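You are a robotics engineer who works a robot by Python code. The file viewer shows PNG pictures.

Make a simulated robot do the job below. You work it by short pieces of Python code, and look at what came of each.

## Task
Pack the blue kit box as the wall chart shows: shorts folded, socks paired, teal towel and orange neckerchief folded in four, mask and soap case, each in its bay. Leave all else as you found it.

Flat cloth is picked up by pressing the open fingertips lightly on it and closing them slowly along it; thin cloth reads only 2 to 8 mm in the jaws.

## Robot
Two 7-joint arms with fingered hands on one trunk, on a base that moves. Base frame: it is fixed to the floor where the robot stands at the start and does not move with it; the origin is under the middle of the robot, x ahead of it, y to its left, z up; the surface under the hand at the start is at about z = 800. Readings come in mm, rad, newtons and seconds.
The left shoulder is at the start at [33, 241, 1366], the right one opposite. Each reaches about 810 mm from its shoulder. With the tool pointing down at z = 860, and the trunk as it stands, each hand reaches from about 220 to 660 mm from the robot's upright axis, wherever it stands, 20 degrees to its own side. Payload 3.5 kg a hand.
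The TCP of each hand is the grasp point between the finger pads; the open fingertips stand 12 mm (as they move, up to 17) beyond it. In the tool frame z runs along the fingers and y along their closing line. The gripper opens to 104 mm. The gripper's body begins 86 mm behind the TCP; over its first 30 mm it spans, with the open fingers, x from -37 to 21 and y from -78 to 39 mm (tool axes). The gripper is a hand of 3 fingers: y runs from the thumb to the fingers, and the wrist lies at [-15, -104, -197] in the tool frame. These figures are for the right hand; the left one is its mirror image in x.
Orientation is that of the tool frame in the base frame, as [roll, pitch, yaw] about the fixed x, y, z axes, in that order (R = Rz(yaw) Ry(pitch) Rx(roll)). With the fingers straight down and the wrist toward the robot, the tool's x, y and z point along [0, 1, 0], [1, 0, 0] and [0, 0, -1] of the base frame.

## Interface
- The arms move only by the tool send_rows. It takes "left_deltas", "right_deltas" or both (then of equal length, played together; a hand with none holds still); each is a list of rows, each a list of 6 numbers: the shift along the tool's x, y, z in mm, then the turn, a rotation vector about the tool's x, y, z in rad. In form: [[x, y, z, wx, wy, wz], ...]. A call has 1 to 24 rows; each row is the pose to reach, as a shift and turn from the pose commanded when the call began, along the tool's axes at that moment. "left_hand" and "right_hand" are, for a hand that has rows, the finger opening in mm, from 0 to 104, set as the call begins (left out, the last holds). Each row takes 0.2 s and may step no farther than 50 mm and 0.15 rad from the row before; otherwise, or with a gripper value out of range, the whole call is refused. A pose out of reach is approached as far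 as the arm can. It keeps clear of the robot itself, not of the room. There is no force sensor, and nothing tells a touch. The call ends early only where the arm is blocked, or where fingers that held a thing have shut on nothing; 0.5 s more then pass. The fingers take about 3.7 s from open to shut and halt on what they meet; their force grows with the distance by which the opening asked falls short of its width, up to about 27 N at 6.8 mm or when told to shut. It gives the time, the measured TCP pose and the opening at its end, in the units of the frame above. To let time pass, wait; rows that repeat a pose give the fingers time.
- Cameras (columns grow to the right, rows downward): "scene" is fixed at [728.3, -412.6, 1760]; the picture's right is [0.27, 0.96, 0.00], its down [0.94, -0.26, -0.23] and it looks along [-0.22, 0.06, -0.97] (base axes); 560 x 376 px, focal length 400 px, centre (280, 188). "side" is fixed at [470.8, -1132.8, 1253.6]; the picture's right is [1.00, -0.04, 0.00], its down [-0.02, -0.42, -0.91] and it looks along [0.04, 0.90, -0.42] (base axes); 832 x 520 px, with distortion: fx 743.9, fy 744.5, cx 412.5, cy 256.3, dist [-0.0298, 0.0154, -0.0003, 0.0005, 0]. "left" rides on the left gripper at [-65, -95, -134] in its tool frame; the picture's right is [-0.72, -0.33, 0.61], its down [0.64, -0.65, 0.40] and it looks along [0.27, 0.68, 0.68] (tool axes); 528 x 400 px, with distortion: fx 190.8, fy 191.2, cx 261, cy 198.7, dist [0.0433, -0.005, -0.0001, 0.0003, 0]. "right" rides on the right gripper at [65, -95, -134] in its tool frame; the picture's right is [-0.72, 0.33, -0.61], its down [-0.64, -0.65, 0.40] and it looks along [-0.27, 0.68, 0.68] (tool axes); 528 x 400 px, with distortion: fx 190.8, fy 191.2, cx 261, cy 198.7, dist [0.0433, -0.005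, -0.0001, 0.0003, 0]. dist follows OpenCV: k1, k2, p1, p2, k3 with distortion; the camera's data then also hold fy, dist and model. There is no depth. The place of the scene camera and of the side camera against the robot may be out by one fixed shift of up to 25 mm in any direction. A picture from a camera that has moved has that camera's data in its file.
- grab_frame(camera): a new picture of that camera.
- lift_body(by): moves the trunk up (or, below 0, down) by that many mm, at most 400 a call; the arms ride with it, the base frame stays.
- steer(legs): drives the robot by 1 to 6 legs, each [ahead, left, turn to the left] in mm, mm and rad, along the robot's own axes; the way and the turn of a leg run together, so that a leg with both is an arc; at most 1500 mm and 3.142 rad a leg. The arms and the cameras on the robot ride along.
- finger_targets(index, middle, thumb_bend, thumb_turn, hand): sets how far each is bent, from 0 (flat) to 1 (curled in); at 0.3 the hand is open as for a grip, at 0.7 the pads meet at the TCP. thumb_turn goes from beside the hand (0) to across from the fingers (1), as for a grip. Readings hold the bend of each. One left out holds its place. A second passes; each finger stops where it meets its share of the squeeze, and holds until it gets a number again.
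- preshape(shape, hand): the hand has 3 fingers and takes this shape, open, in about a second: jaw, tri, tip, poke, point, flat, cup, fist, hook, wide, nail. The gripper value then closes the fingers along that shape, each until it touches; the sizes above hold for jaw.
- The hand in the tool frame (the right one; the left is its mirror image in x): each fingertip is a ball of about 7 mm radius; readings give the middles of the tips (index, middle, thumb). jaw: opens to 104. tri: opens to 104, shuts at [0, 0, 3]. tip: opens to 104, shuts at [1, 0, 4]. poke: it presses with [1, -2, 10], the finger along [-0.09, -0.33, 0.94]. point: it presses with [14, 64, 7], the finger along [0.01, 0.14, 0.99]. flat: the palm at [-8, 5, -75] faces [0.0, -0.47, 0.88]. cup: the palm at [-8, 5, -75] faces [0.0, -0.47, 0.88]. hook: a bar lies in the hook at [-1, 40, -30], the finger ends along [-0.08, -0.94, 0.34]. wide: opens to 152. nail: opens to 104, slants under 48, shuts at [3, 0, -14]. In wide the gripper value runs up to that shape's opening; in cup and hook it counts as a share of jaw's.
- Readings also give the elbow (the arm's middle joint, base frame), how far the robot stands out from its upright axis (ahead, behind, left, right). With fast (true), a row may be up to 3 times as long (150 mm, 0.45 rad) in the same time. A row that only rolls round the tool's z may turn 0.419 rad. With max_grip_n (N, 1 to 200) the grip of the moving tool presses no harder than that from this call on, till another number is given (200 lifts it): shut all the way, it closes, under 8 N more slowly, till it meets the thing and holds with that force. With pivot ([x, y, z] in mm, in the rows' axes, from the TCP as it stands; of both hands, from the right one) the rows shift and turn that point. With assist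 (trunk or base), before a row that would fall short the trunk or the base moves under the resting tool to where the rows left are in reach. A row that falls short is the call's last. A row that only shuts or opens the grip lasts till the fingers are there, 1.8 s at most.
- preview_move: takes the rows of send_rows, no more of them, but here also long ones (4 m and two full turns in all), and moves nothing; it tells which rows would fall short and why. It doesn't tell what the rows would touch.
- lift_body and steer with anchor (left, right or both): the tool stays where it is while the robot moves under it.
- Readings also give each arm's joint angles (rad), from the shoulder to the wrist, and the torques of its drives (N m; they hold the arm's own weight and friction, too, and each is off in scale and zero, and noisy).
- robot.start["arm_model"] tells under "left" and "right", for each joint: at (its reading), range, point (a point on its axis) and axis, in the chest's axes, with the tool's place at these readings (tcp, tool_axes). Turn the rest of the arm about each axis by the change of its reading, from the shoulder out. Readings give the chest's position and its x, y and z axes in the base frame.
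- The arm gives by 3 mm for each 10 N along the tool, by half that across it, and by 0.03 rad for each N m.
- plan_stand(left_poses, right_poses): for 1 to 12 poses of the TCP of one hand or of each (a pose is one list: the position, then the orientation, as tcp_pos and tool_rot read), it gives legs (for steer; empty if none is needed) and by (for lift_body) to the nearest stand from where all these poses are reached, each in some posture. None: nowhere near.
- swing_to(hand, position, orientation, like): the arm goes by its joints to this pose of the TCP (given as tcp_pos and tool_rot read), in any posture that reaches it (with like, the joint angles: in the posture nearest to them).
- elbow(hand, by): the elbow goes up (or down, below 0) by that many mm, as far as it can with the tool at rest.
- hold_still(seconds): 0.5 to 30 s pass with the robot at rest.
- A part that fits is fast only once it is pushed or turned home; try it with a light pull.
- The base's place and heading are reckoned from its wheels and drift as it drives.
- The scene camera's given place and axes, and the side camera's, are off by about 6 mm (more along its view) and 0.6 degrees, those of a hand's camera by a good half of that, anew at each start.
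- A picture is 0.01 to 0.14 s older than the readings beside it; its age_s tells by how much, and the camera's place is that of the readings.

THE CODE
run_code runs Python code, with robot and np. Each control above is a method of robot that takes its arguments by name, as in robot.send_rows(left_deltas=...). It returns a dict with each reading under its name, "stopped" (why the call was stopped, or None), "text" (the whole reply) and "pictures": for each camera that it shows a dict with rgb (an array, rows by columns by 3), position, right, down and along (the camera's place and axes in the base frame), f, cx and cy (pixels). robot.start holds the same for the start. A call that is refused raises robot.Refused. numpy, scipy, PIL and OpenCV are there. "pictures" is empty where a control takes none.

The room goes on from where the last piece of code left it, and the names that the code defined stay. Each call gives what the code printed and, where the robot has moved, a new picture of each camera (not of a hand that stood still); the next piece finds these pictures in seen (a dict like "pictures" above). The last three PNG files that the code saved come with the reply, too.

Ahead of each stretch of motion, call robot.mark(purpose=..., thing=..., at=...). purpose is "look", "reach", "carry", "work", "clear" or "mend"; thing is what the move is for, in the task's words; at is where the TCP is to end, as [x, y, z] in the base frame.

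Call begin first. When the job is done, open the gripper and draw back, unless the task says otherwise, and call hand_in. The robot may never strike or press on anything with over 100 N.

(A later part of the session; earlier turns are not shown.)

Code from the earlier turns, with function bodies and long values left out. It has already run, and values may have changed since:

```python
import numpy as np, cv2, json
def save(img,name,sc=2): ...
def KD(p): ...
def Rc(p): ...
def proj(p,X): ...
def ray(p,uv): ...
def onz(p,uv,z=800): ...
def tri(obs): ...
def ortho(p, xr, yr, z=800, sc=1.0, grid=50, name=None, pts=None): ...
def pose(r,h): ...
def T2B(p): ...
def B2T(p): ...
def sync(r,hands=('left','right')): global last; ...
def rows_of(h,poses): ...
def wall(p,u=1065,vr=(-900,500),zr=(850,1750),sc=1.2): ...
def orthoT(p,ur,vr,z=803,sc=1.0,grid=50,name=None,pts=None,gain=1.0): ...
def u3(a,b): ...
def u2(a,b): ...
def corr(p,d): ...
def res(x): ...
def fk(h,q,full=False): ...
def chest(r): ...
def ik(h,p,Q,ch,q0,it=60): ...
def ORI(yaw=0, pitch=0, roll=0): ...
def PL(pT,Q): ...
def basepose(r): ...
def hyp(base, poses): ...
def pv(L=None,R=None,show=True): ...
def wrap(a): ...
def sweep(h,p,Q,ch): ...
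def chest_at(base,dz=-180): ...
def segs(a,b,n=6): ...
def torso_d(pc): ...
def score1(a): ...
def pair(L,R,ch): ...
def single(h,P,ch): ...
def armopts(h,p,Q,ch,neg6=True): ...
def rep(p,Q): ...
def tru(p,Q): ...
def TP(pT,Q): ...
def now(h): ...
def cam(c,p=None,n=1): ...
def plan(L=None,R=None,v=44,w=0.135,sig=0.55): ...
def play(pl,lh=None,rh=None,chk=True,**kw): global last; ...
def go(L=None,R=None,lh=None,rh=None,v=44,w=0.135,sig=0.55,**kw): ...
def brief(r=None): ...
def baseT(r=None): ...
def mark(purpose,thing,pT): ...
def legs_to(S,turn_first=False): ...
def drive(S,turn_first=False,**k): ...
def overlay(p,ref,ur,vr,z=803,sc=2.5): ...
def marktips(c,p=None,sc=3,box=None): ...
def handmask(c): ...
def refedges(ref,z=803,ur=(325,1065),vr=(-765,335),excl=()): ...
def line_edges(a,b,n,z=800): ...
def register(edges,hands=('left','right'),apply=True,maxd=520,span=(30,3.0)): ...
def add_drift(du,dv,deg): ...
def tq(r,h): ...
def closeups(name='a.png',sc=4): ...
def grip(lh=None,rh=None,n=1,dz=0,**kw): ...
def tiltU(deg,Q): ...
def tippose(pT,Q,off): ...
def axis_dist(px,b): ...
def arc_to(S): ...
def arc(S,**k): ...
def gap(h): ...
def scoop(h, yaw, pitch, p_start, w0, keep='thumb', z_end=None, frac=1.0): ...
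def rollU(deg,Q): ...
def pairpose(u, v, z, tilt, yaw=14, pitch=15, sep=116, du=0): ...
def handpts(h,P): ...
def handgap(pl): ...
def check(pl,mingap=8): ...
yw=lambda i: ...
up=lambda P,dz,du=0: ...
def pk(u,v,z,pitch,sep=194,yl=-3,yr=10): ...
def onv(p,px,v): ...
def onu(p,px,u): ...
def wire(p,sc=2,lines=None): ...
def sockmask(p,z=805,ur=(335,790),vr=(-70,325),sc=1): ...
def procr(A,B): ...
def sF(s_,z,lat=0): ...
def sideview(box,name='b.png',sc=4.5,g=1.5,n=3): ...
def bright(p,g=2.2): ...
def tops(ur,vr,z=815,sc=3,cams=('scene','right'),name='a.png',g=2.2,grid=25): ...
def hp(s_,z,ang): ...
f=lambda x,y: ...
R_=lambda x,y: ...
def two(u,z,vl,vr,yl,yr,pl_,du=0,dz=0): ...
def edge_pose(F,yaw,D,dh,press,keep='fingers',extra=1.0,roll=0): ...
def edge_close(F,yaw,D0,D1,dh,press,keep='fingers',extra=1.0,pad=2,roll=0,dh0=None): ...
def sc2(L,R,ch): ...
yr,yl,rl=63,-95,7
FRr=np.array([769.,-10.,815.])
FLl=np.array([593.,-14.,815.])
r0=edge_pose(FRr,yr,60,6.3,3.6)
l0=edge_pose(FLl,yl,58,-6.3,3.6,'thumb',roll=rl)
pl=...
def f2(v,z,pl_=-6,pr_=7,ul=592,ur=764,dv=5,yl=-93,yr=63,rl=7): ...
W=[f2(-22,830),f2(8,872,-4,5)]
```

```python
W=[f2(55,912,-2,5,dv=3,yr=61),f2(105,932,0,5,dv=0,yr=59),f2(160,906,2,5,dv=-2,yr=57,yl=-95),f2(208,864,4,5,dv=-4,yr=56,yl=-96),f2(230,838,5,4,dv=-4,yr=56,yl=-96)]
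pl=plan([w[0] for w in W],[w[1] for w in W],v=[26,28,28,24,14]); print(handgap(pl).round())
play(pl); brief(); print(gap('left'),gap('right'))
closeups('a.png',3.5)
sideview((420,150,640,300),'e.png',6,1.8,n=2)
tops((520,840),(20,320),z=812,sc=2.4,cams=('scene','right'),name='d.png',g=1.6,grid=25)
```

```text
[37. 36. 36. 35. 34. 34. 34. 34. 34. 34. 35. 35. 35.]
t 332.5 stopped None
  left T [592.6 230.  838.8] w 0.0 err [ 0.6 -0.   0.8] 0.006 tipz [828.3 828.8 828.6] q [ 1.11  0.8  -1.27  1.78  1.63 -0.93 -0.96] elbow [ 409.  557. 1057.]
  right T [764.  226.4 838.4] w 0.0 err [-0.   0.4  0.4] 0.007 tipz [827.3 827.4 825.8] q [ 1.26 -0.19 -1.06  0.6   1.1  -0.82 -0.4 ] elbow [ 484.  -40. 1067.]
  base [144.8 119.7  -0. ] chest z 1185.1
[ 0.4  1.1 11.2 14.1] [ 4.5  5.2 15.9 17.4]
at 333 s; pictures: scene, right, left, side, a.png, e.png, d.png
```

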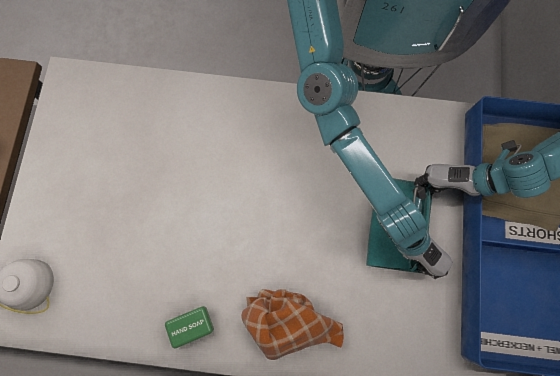

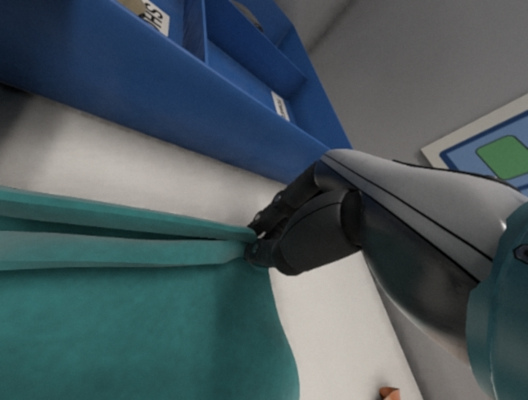

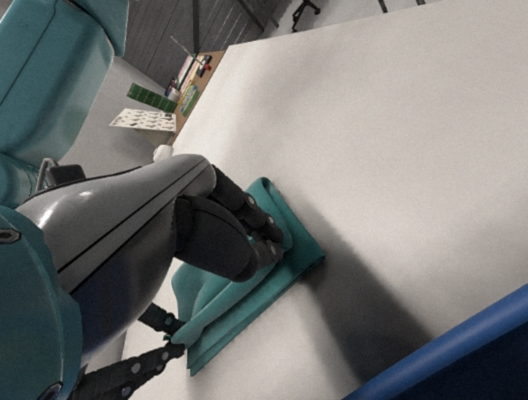

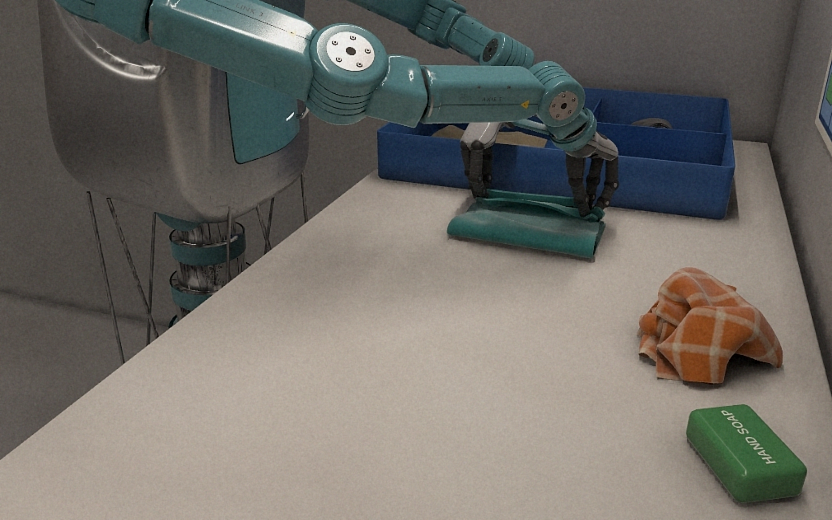

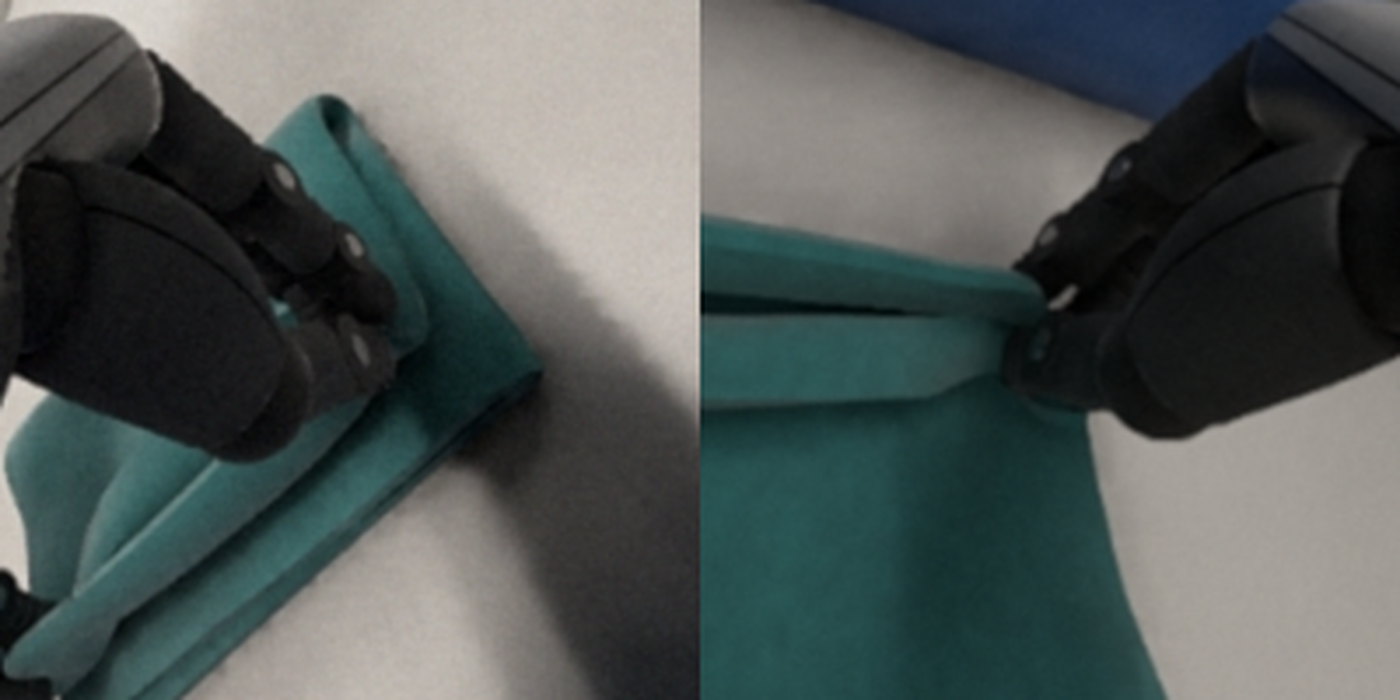

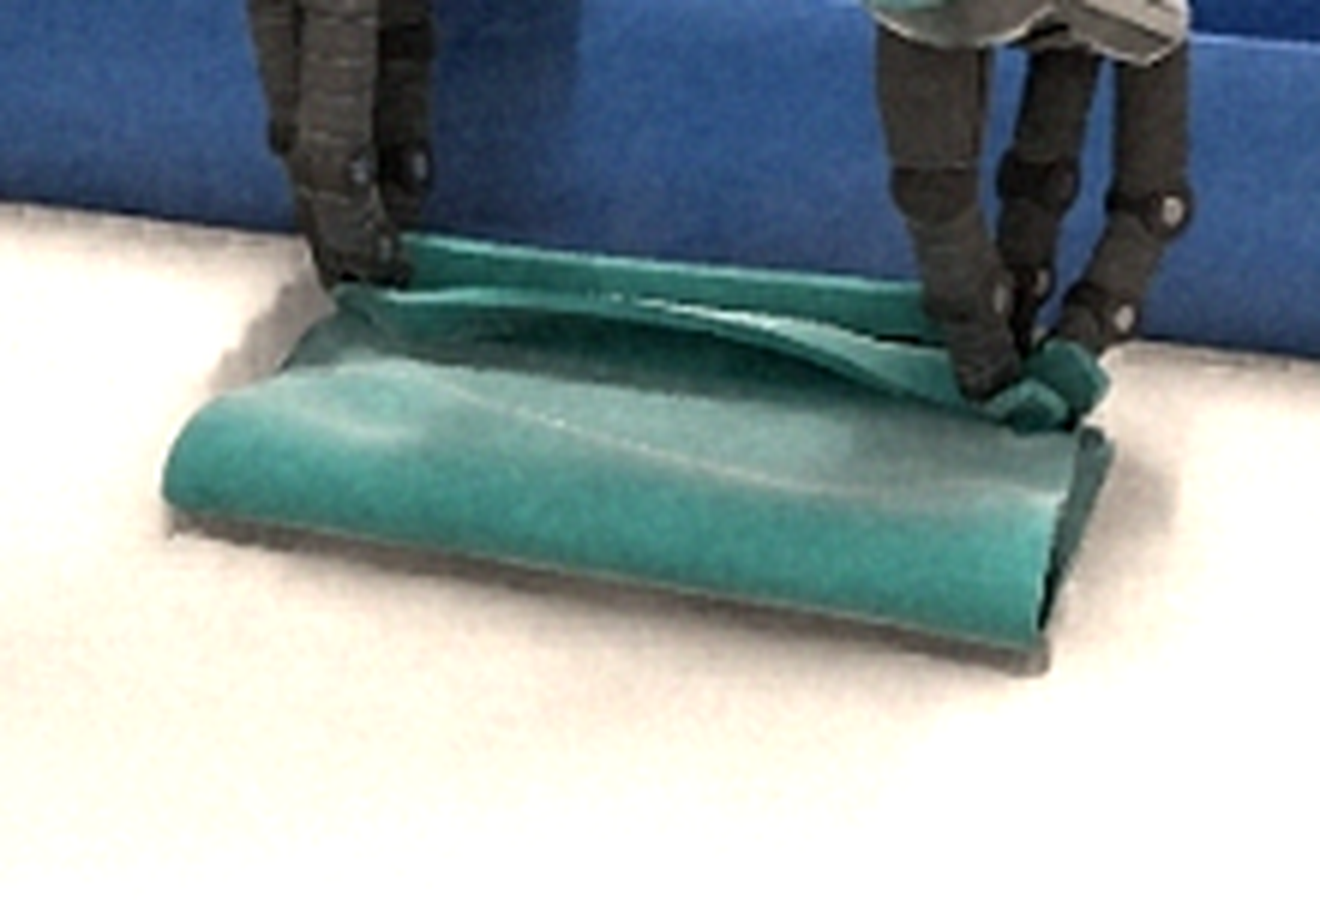

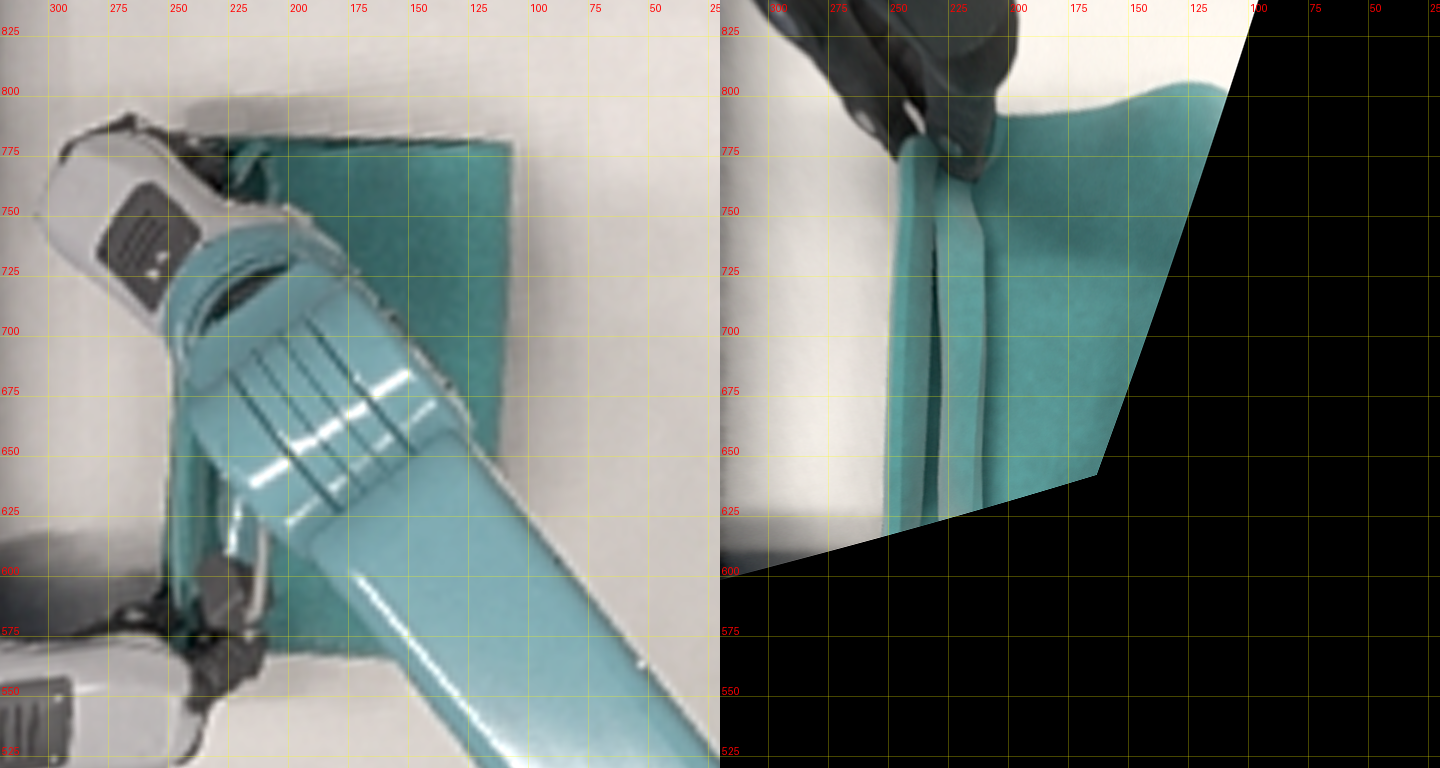

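```python
w=f2(233,834,5,4,dv=-4,yr=56,yl=-96)
go([w[0]],[w[1]],v=10)
grip(lh=20,rh=20,n=3)
mark('clear','teal towel',[735,110,930])
Ls=[TP([592,254,833],ORI(-94,0,5)),TP([592,264,850],ORI(-92,0,4)),TP([585,255,900],ORI(-78,0,2)),TP([572,235,925],ORI(-55,2,0))]
Rs=[TP([765,251,835],ORI(54,7)),TP([765,260,852],ORI(52,9)),TP([755,215,905],ORI(48,8)),TP([745,60,935],ORI(30,8))]
pl=plan(Ls,Rs,v=[12,16,30,42]); print(handgap(pl).round())
play(pl); brief()
sideview((420,150,640,300),'e.png',6,1.8,n=2)
tops((520,840),(60,320),z=815,sc=2.6,cams=('scene','left'),name='d.png',g=1.6,grid=25)
```

```text
[ 34.  29.  23.  18.  18.  22.  36.  58.  82. 104. 111.]
t 337.8 stopped None
  left T [571.7 235.3 925.2] w 19.2 err [-0.3  0.3  0.2] 0.003 tipz [913.9 915.3 915.3] q [ 1.21  0.92 -1.22  2.22  1.1  -1.04  0.3 ] elbow [ 398.  585. 1092.]
  right T [745.   59.8 935. ] w 19.5 err [ 0.  -0.2  0. ] 0.004 tipz [926.5 926.  922. ] q [ 1.41  0.53 -1.36  1.63  0.85 -0.98  0.67] elbow [ 479. -248. 1104.]
  base [144.9 119.7  -0. ] chest z 1184.6
at 338 s; pictures: scene, right, left, side, e.png, d.png
```

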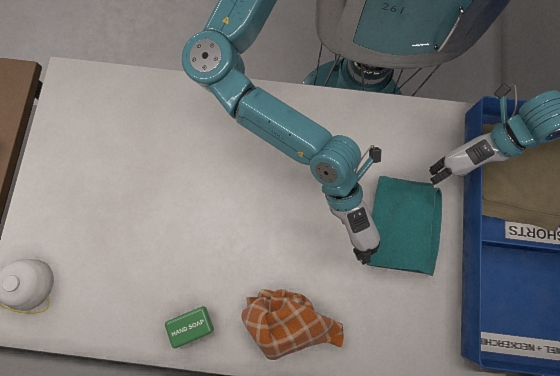

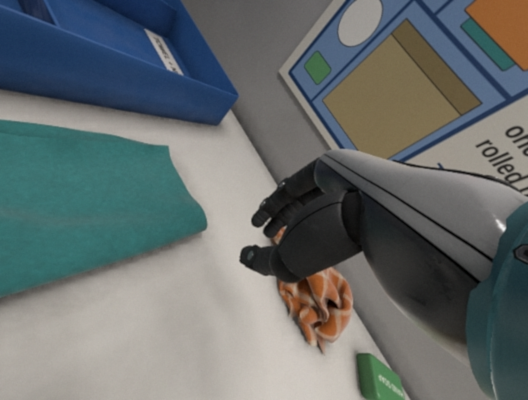

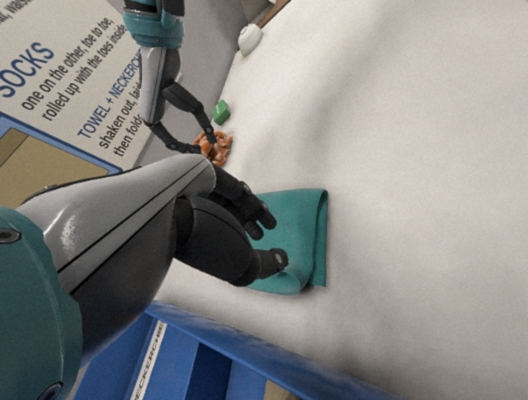

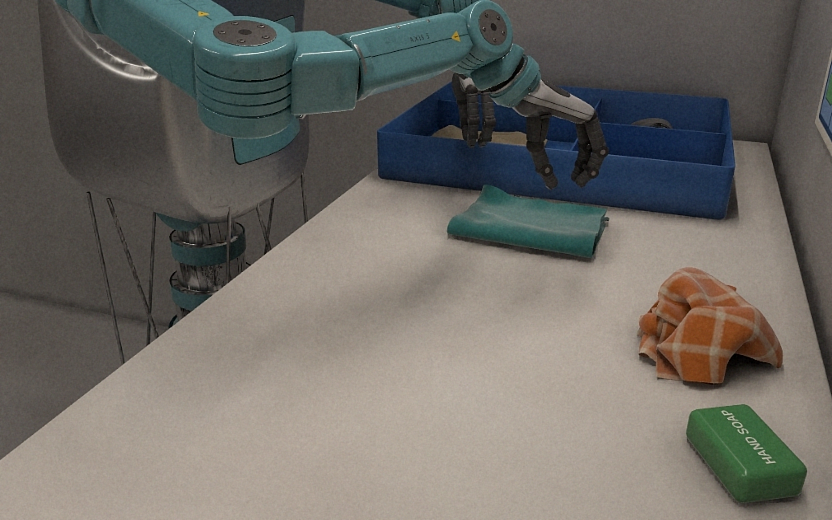

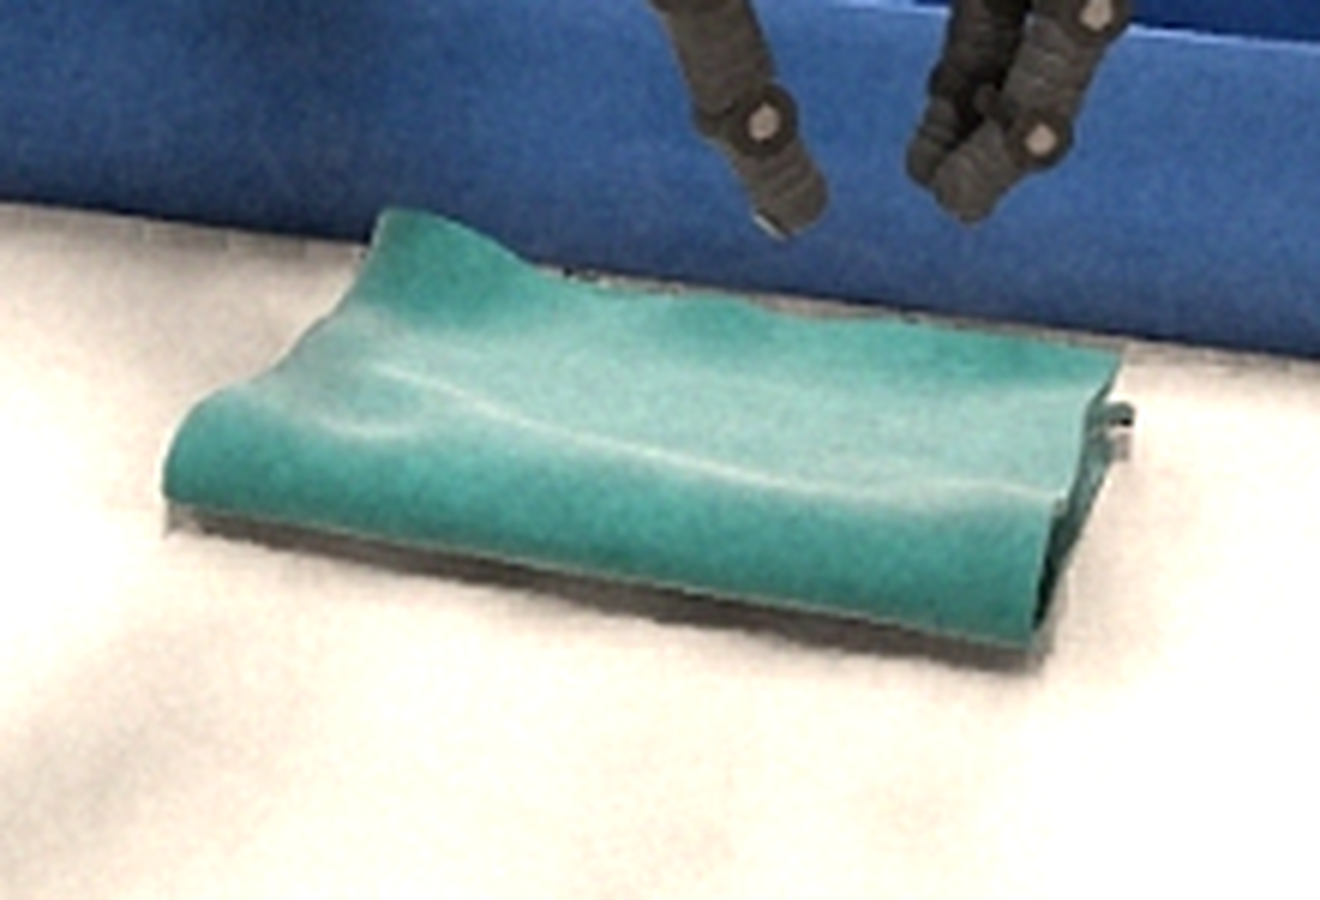

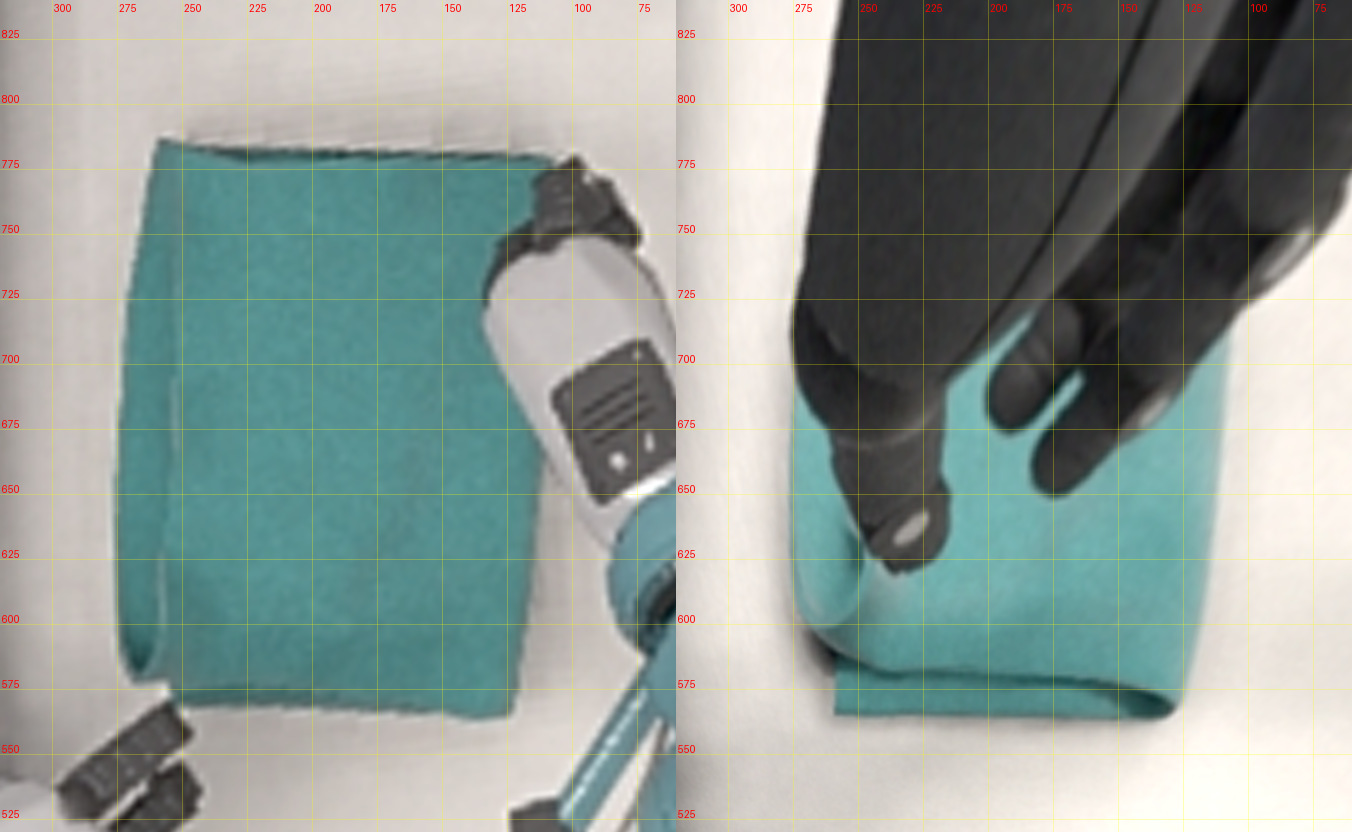

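```python
yT=-6; FT=np.array([603.,187.,819.]); t0=edge_pose(FT,yT,60,10,3.6)
ch=chest_at(tuple(baseT()),-182)
print(single('left',t0,ch),[single('left',P,ch)[0] for P in(TP([600,200,1090],ORI(-6,20)),TP([945,475,1060],ORI(-6,32)),TP([850,475,915],ORI(-6,12)),TP([738,475,826],ORI(-6,-20)))])
pl=plan([TP([572,205,895],ORI(-28,7)),up(t0,34),t0],[TP([748,20,935],ORI(24,8)),TP([750,-20,935],ORI(18,8)),TP([750,-30,935],ORI(16,8))],v=[30,26,13],sig=0.45); print(handgap(pl).round())
mark('reach','teal towel',[573,190,815])
play(pl,lh=46); brief()
save(np.clip(cam('left',n=2)['rgb'][130:350,170:410]*1.6,0,255).astype(np.uint8),'b.png',4)
sideview((400,150,640,300),'e.png',5.5,1.8,n=2)
```

```text
(64, array([ 0.64,  0.54, -1.21,  2.18, -0.11, -1.5 ,  1.19])) [15, 76, 156, 153]
[112. 116. 121. 127. 138. 151. 164. 173. 182. 185.]
t 340.3 stopped None
  left T [573.3 189.9 817.9] w 45.4 err [ 0.3 -0.3  4.3] 0.003 tipz [812.4 812.2 802.1] q [ 0.82  0.56 -1.38  2.17 -0.04 -1.51  1.34] elbow [390. 496. 974.]
  right T [749.8 -30.  935.2] w 19.5 err [-0.2 -0.   0.2] 0.002 tipz [926.7 926.2 922.2] q [ 1.38  0.71 -1.33  1.73  0.76 -1.05  0.84] elbow [ 450. -297. 1107.]
  base [144.8 119.7  -0. ] chest z 1185.1
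at 340 s; pictures: scene, right, left, side, b.png, e.png
```

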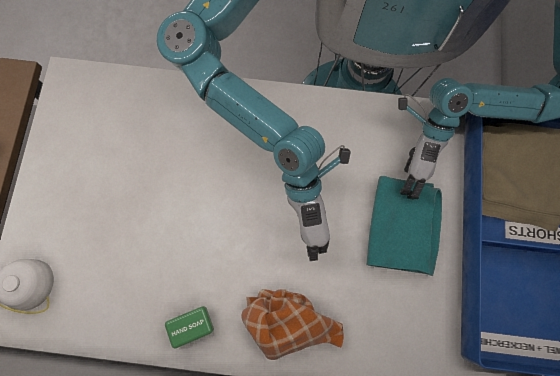

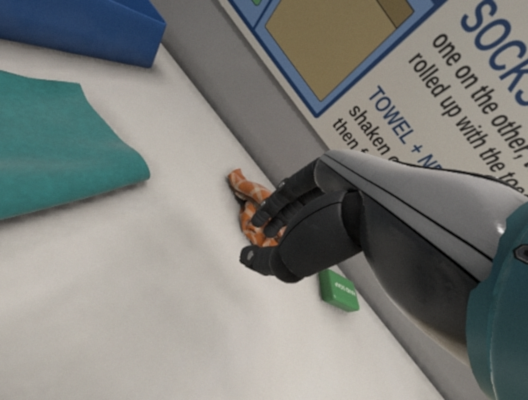

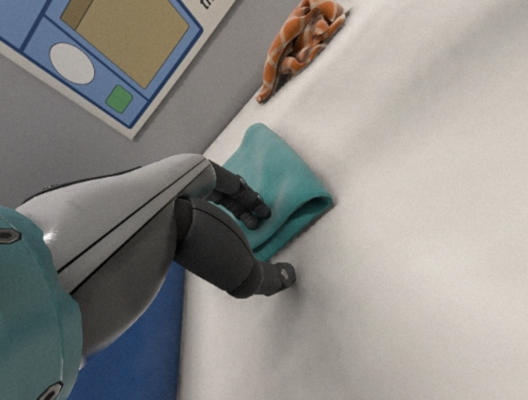

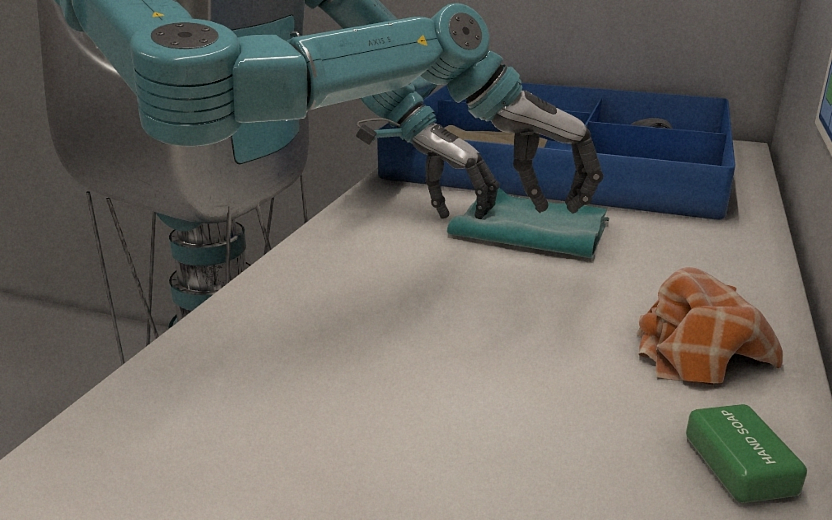

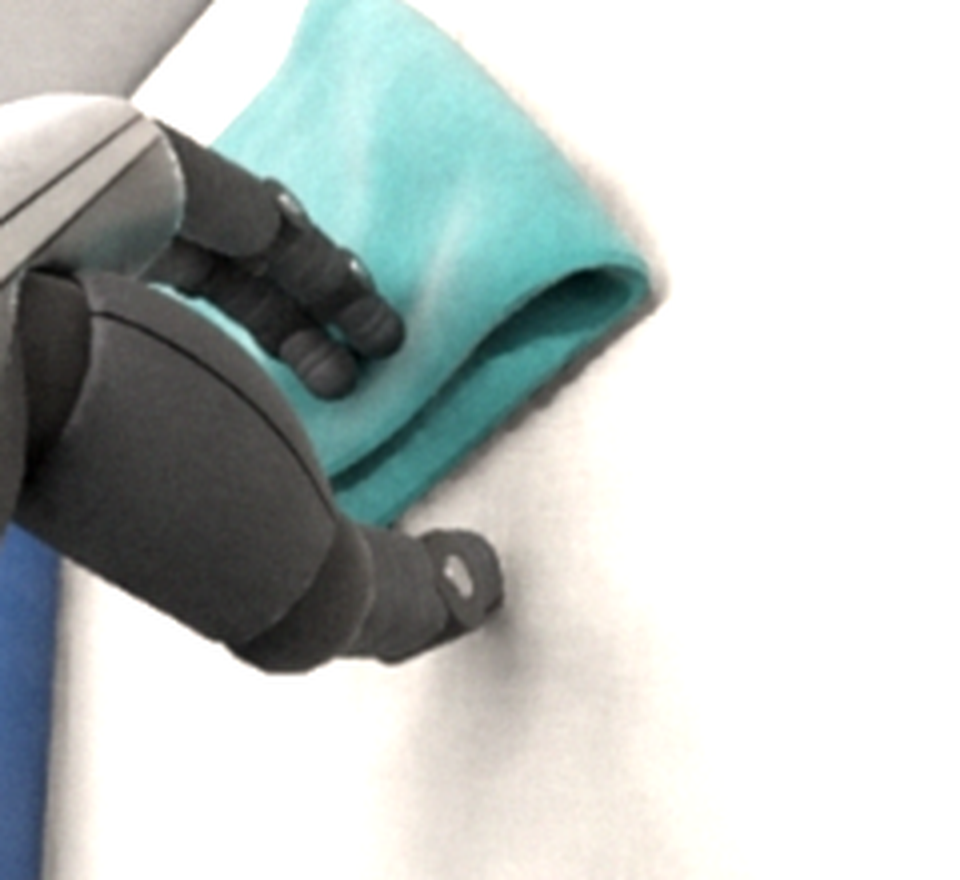

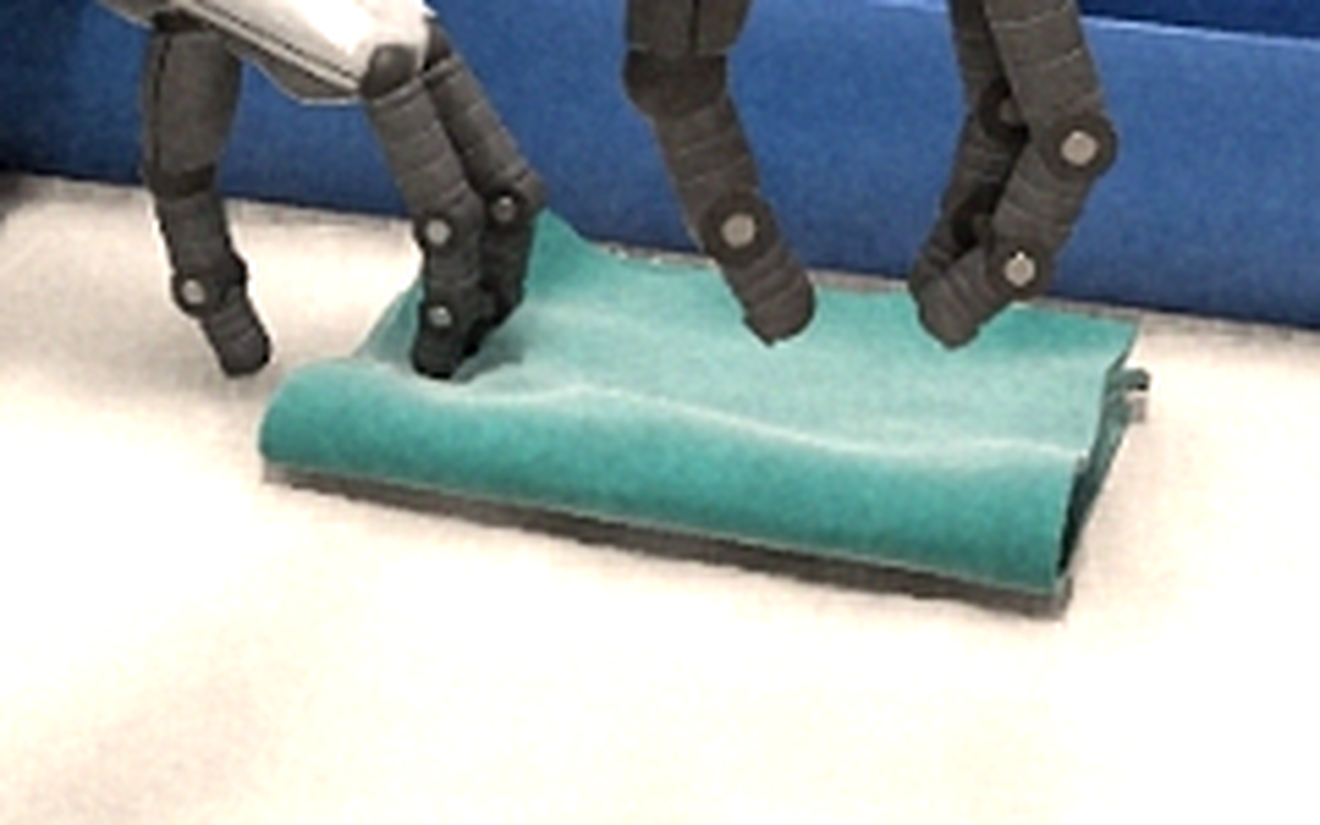

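```python
mark('work','teal towel',[590,188,816])
play({'left':edge_close(FT,yT,60,25,8,3.8,dh0=10)},lh=0); brief(); print(gap('left'))
mark('carry','teal towel',[738,475,826])
go(L=[TP([596,190,835],ORI(-6,20)),TP([625,196,885],ORI(-6,20))],v=[12,22]); brief(); print(gap('left'))
save(np.clip(cam('left',n=2)['rgb'][130:380,170:440]*1.6,0,255).astype(np.uint8),'b.png',3.5)
sideview((400,120,640,300),'e.png',5.5,1.8,n=1)
```

```text
t 342.6 stopped None
  left T [590.7 187.7 819.7] w 2.6 err [ 0.7 -0.7  5.1] 0.008 tipz [811.2 811.8 806. ] q [ 0.78  0.56 -1.42  2.13 -0.26 -1.45  1.39] elbow [381. 496. 967.]
  right T [749.7 -29.9 935.3] w 19.5 err [-0.3  0.1  0.3] 0.002 tipz [926.8 926.3 922.3] q [ 1.38  0.71 -1.33  1.73  0.77 -1.05  0.84] elbow [ 450. -297. 1107.]
  base [144.8 119.7  -0. ] chest z 1185.0
[ 6.4  8.9 19.3 20.1]
t 344.3 stopped None
  left T [625.3 196.  885. ] w 1.3 err [0.3 0.  0. ] 0.005 tipz [875.4 877.  871.3] q [ 0.93  0.57 -1.31  2.2  -0.04 -1.51  1.29] elbow [411. 500. 997.]
  right T [750.2 -29.8 935.2] w 19.5 err [0.2 0.2 0.2] 0.002 tipz [926.7 926.2 922.2] q [ 1.38  0.71 -1.33  1.73  0.77 -1.05  0.84] elbow [ 450. -297. 1107.]
  base [144.8 119.7  -0. ] chest z 1185.0
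[ 6.4  6.9 19.5 18.4]
at 346 s; pictures: scene, left, side, b.png, e.png
```

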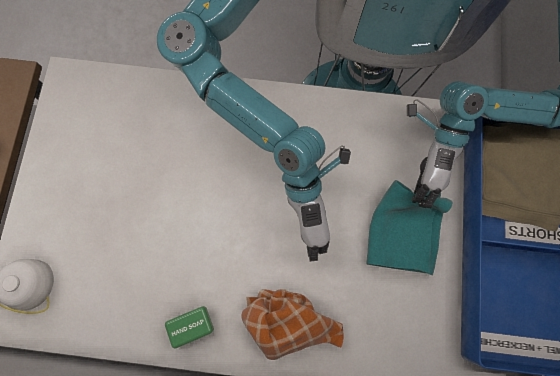

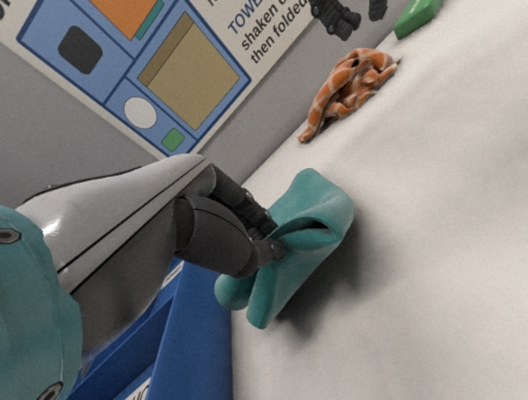

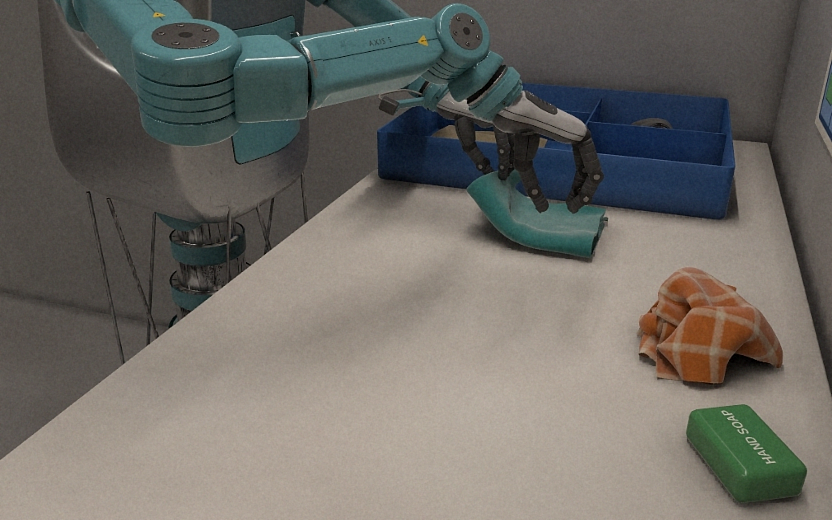

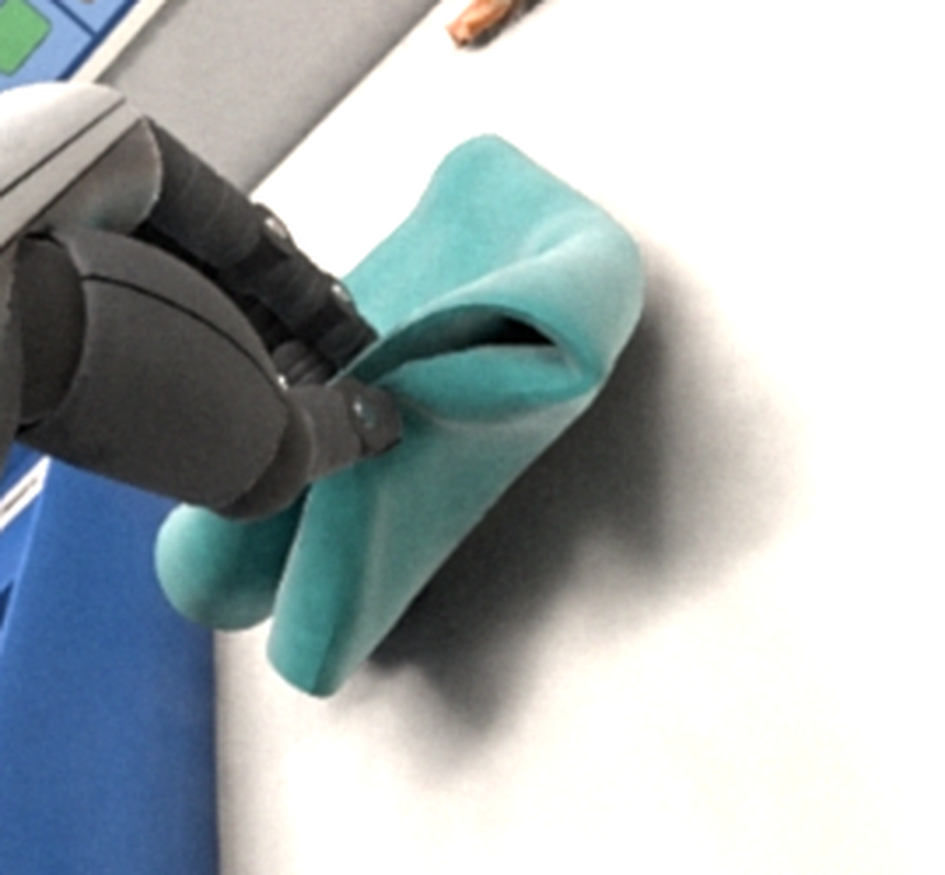

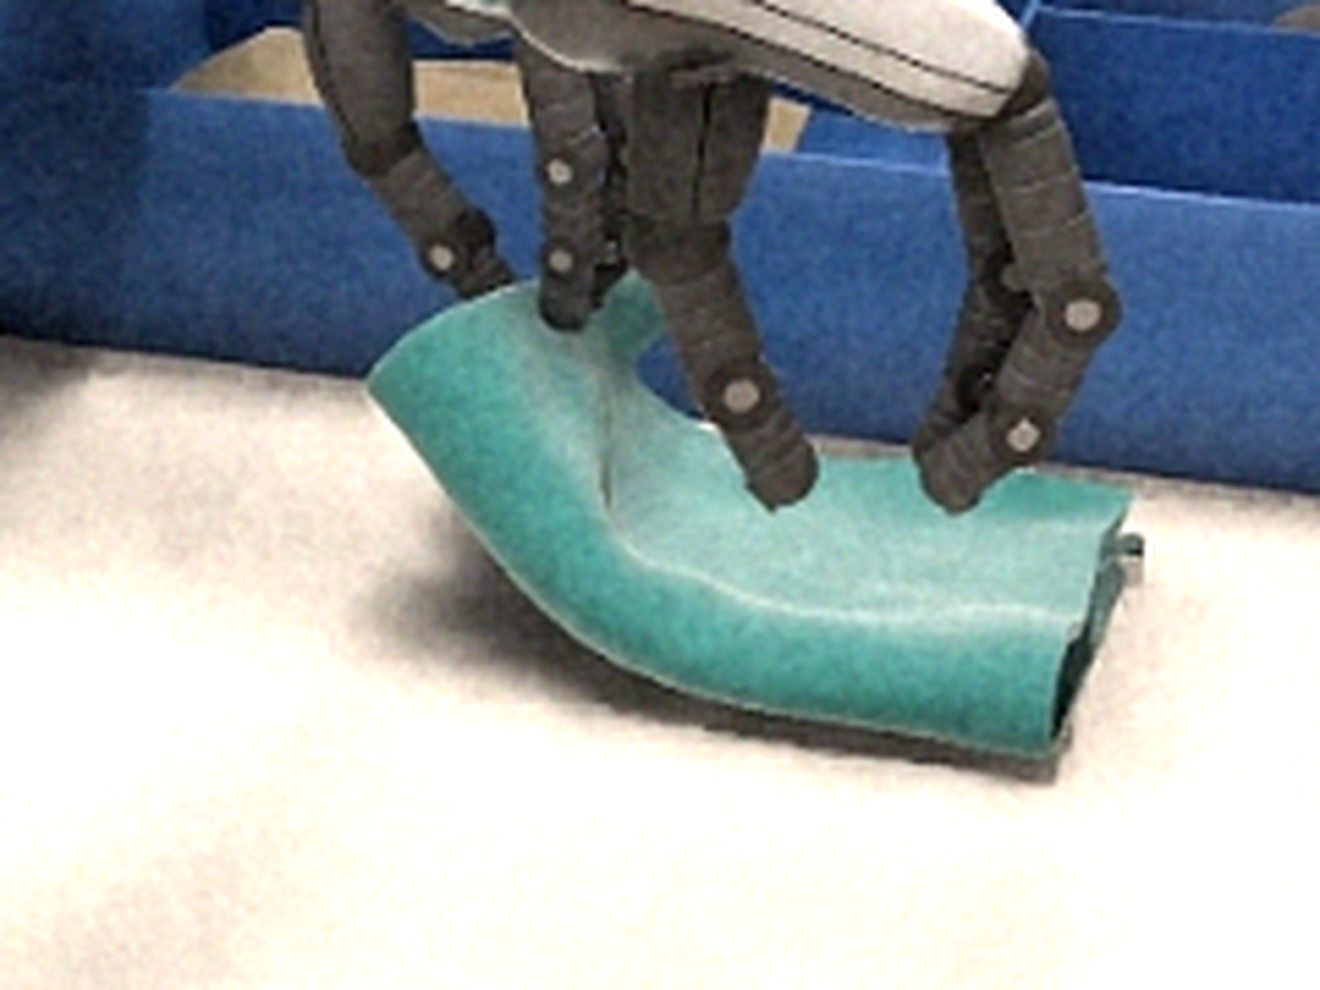

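```python
go(L=[TP([700,202,975],ORI(-6,22)),TP([765,215,1070],ORI(-6,24)),TP([800,270,1112],ORI(-6,26)),TP([880,420,1112],ORI(-6,30)),TP([915,472,1100],ORI(-6,32))],v=[30,32,32,34,22]); brief(); print(gap('left'))
save(wire(cam('left')),'b.png')
sideview((560,0,800,240),'e.png',4.5,1.8,n=1)
```

```text
t 350.2 stopped None
  left T [ 914.8  472.2 1099.7] w 1.3 err [-0.2  0.2 -0.3] 0.005 tipz [1092.4 1093.9 1084.5] q [ 1.44  0.69 -0.86  1.05  0.96 -0.71  0.14] elbow [ 458.  536. 1133.]
  right T [750.2 -29.8 935. ] w 19.5 err [0.2 0.2 0. ] 0.002 tipz [926.5 926.  922. ] q [ 1.38  0.71 -1.33  1.73  0.77 -1.05  0.84] elbow [ 450. -297. 1107.]
  base [144.8 119.7  -0. ] chest z 1184.9
[ 6.4  7.5 19.5 18.9]
at 353 s; pictures: scene, left, side, e.png
```

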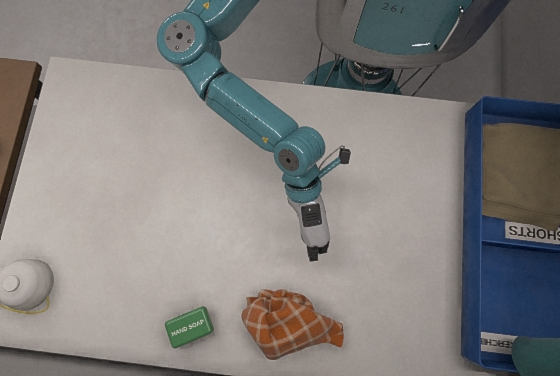

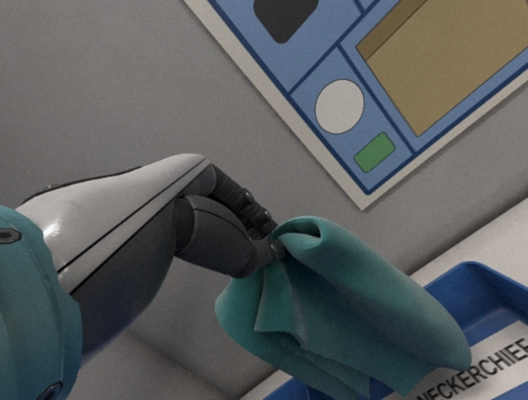

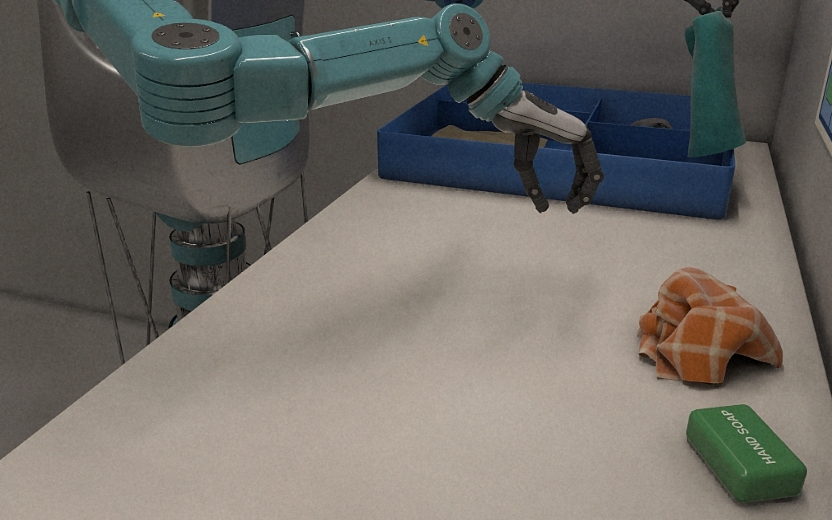

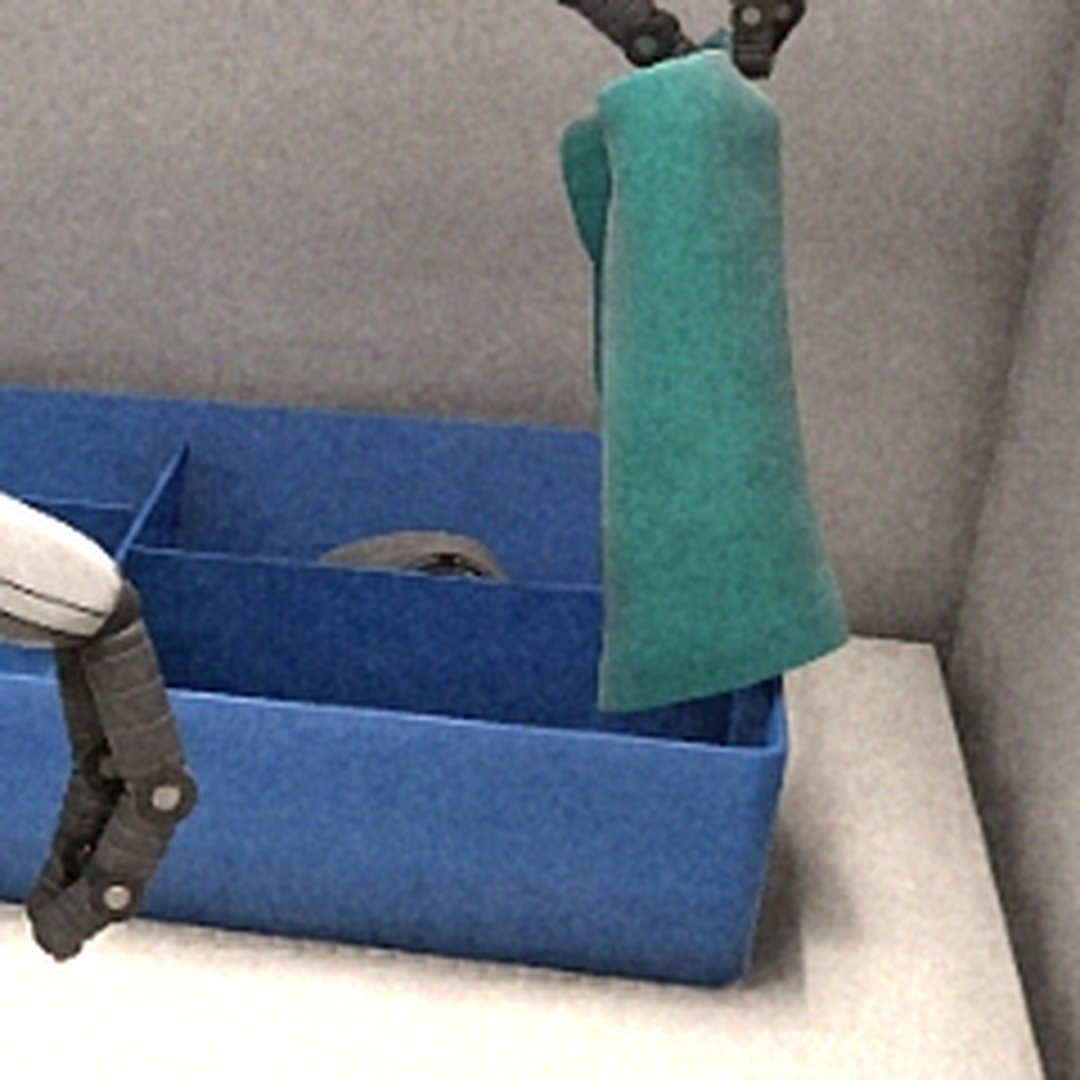

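```python
Pa=TP([986,470,1100],ORI(-4,48))
Ws=[TP([980,470,1066],ORI(-4,46)),TP([925,472,1015],ORI(-5,35)),TP([850,473,935],ORI(-6,15)),TP([790,474,870],ORI(-6,-2)),TP([755,474,840],ORI(-6,-14)),TP([740,474,829],ORI(-6,-19))]
pl=plan([Pa]+Ws); print(check(pl))
go(L=[Pa],v=22); brief()
sideview((600,0,832,240),'e.png',4.5,1.8,n=1)
```

```text
True
t 355.4 stopped None
  left T [ 985.9  469.8 1100.2] w 1.0 err [-0.1 -0.2  0.2] 0.004 tipz [1096.1 1096.2 1085.3] q [ 1.48  0.46 -0.85  0.57  1.25 -0.23 -0.32] elbow [ 493.  474. 1135.]
  right T [750.1 -29.8 935.1] w 19.5 err [0.1 0.2 0.1] 0.002 tipz [926.6 926.1 922.1] q [ 1.38  0.71 -1.33  1.73  0.77 -1.05  0.84] elbow [ 450. -297. 1107.]
  base [144.8 119.7  -0. ] chest z 1184.9
at 356 s; pictures: scene, left, side, e.png
```

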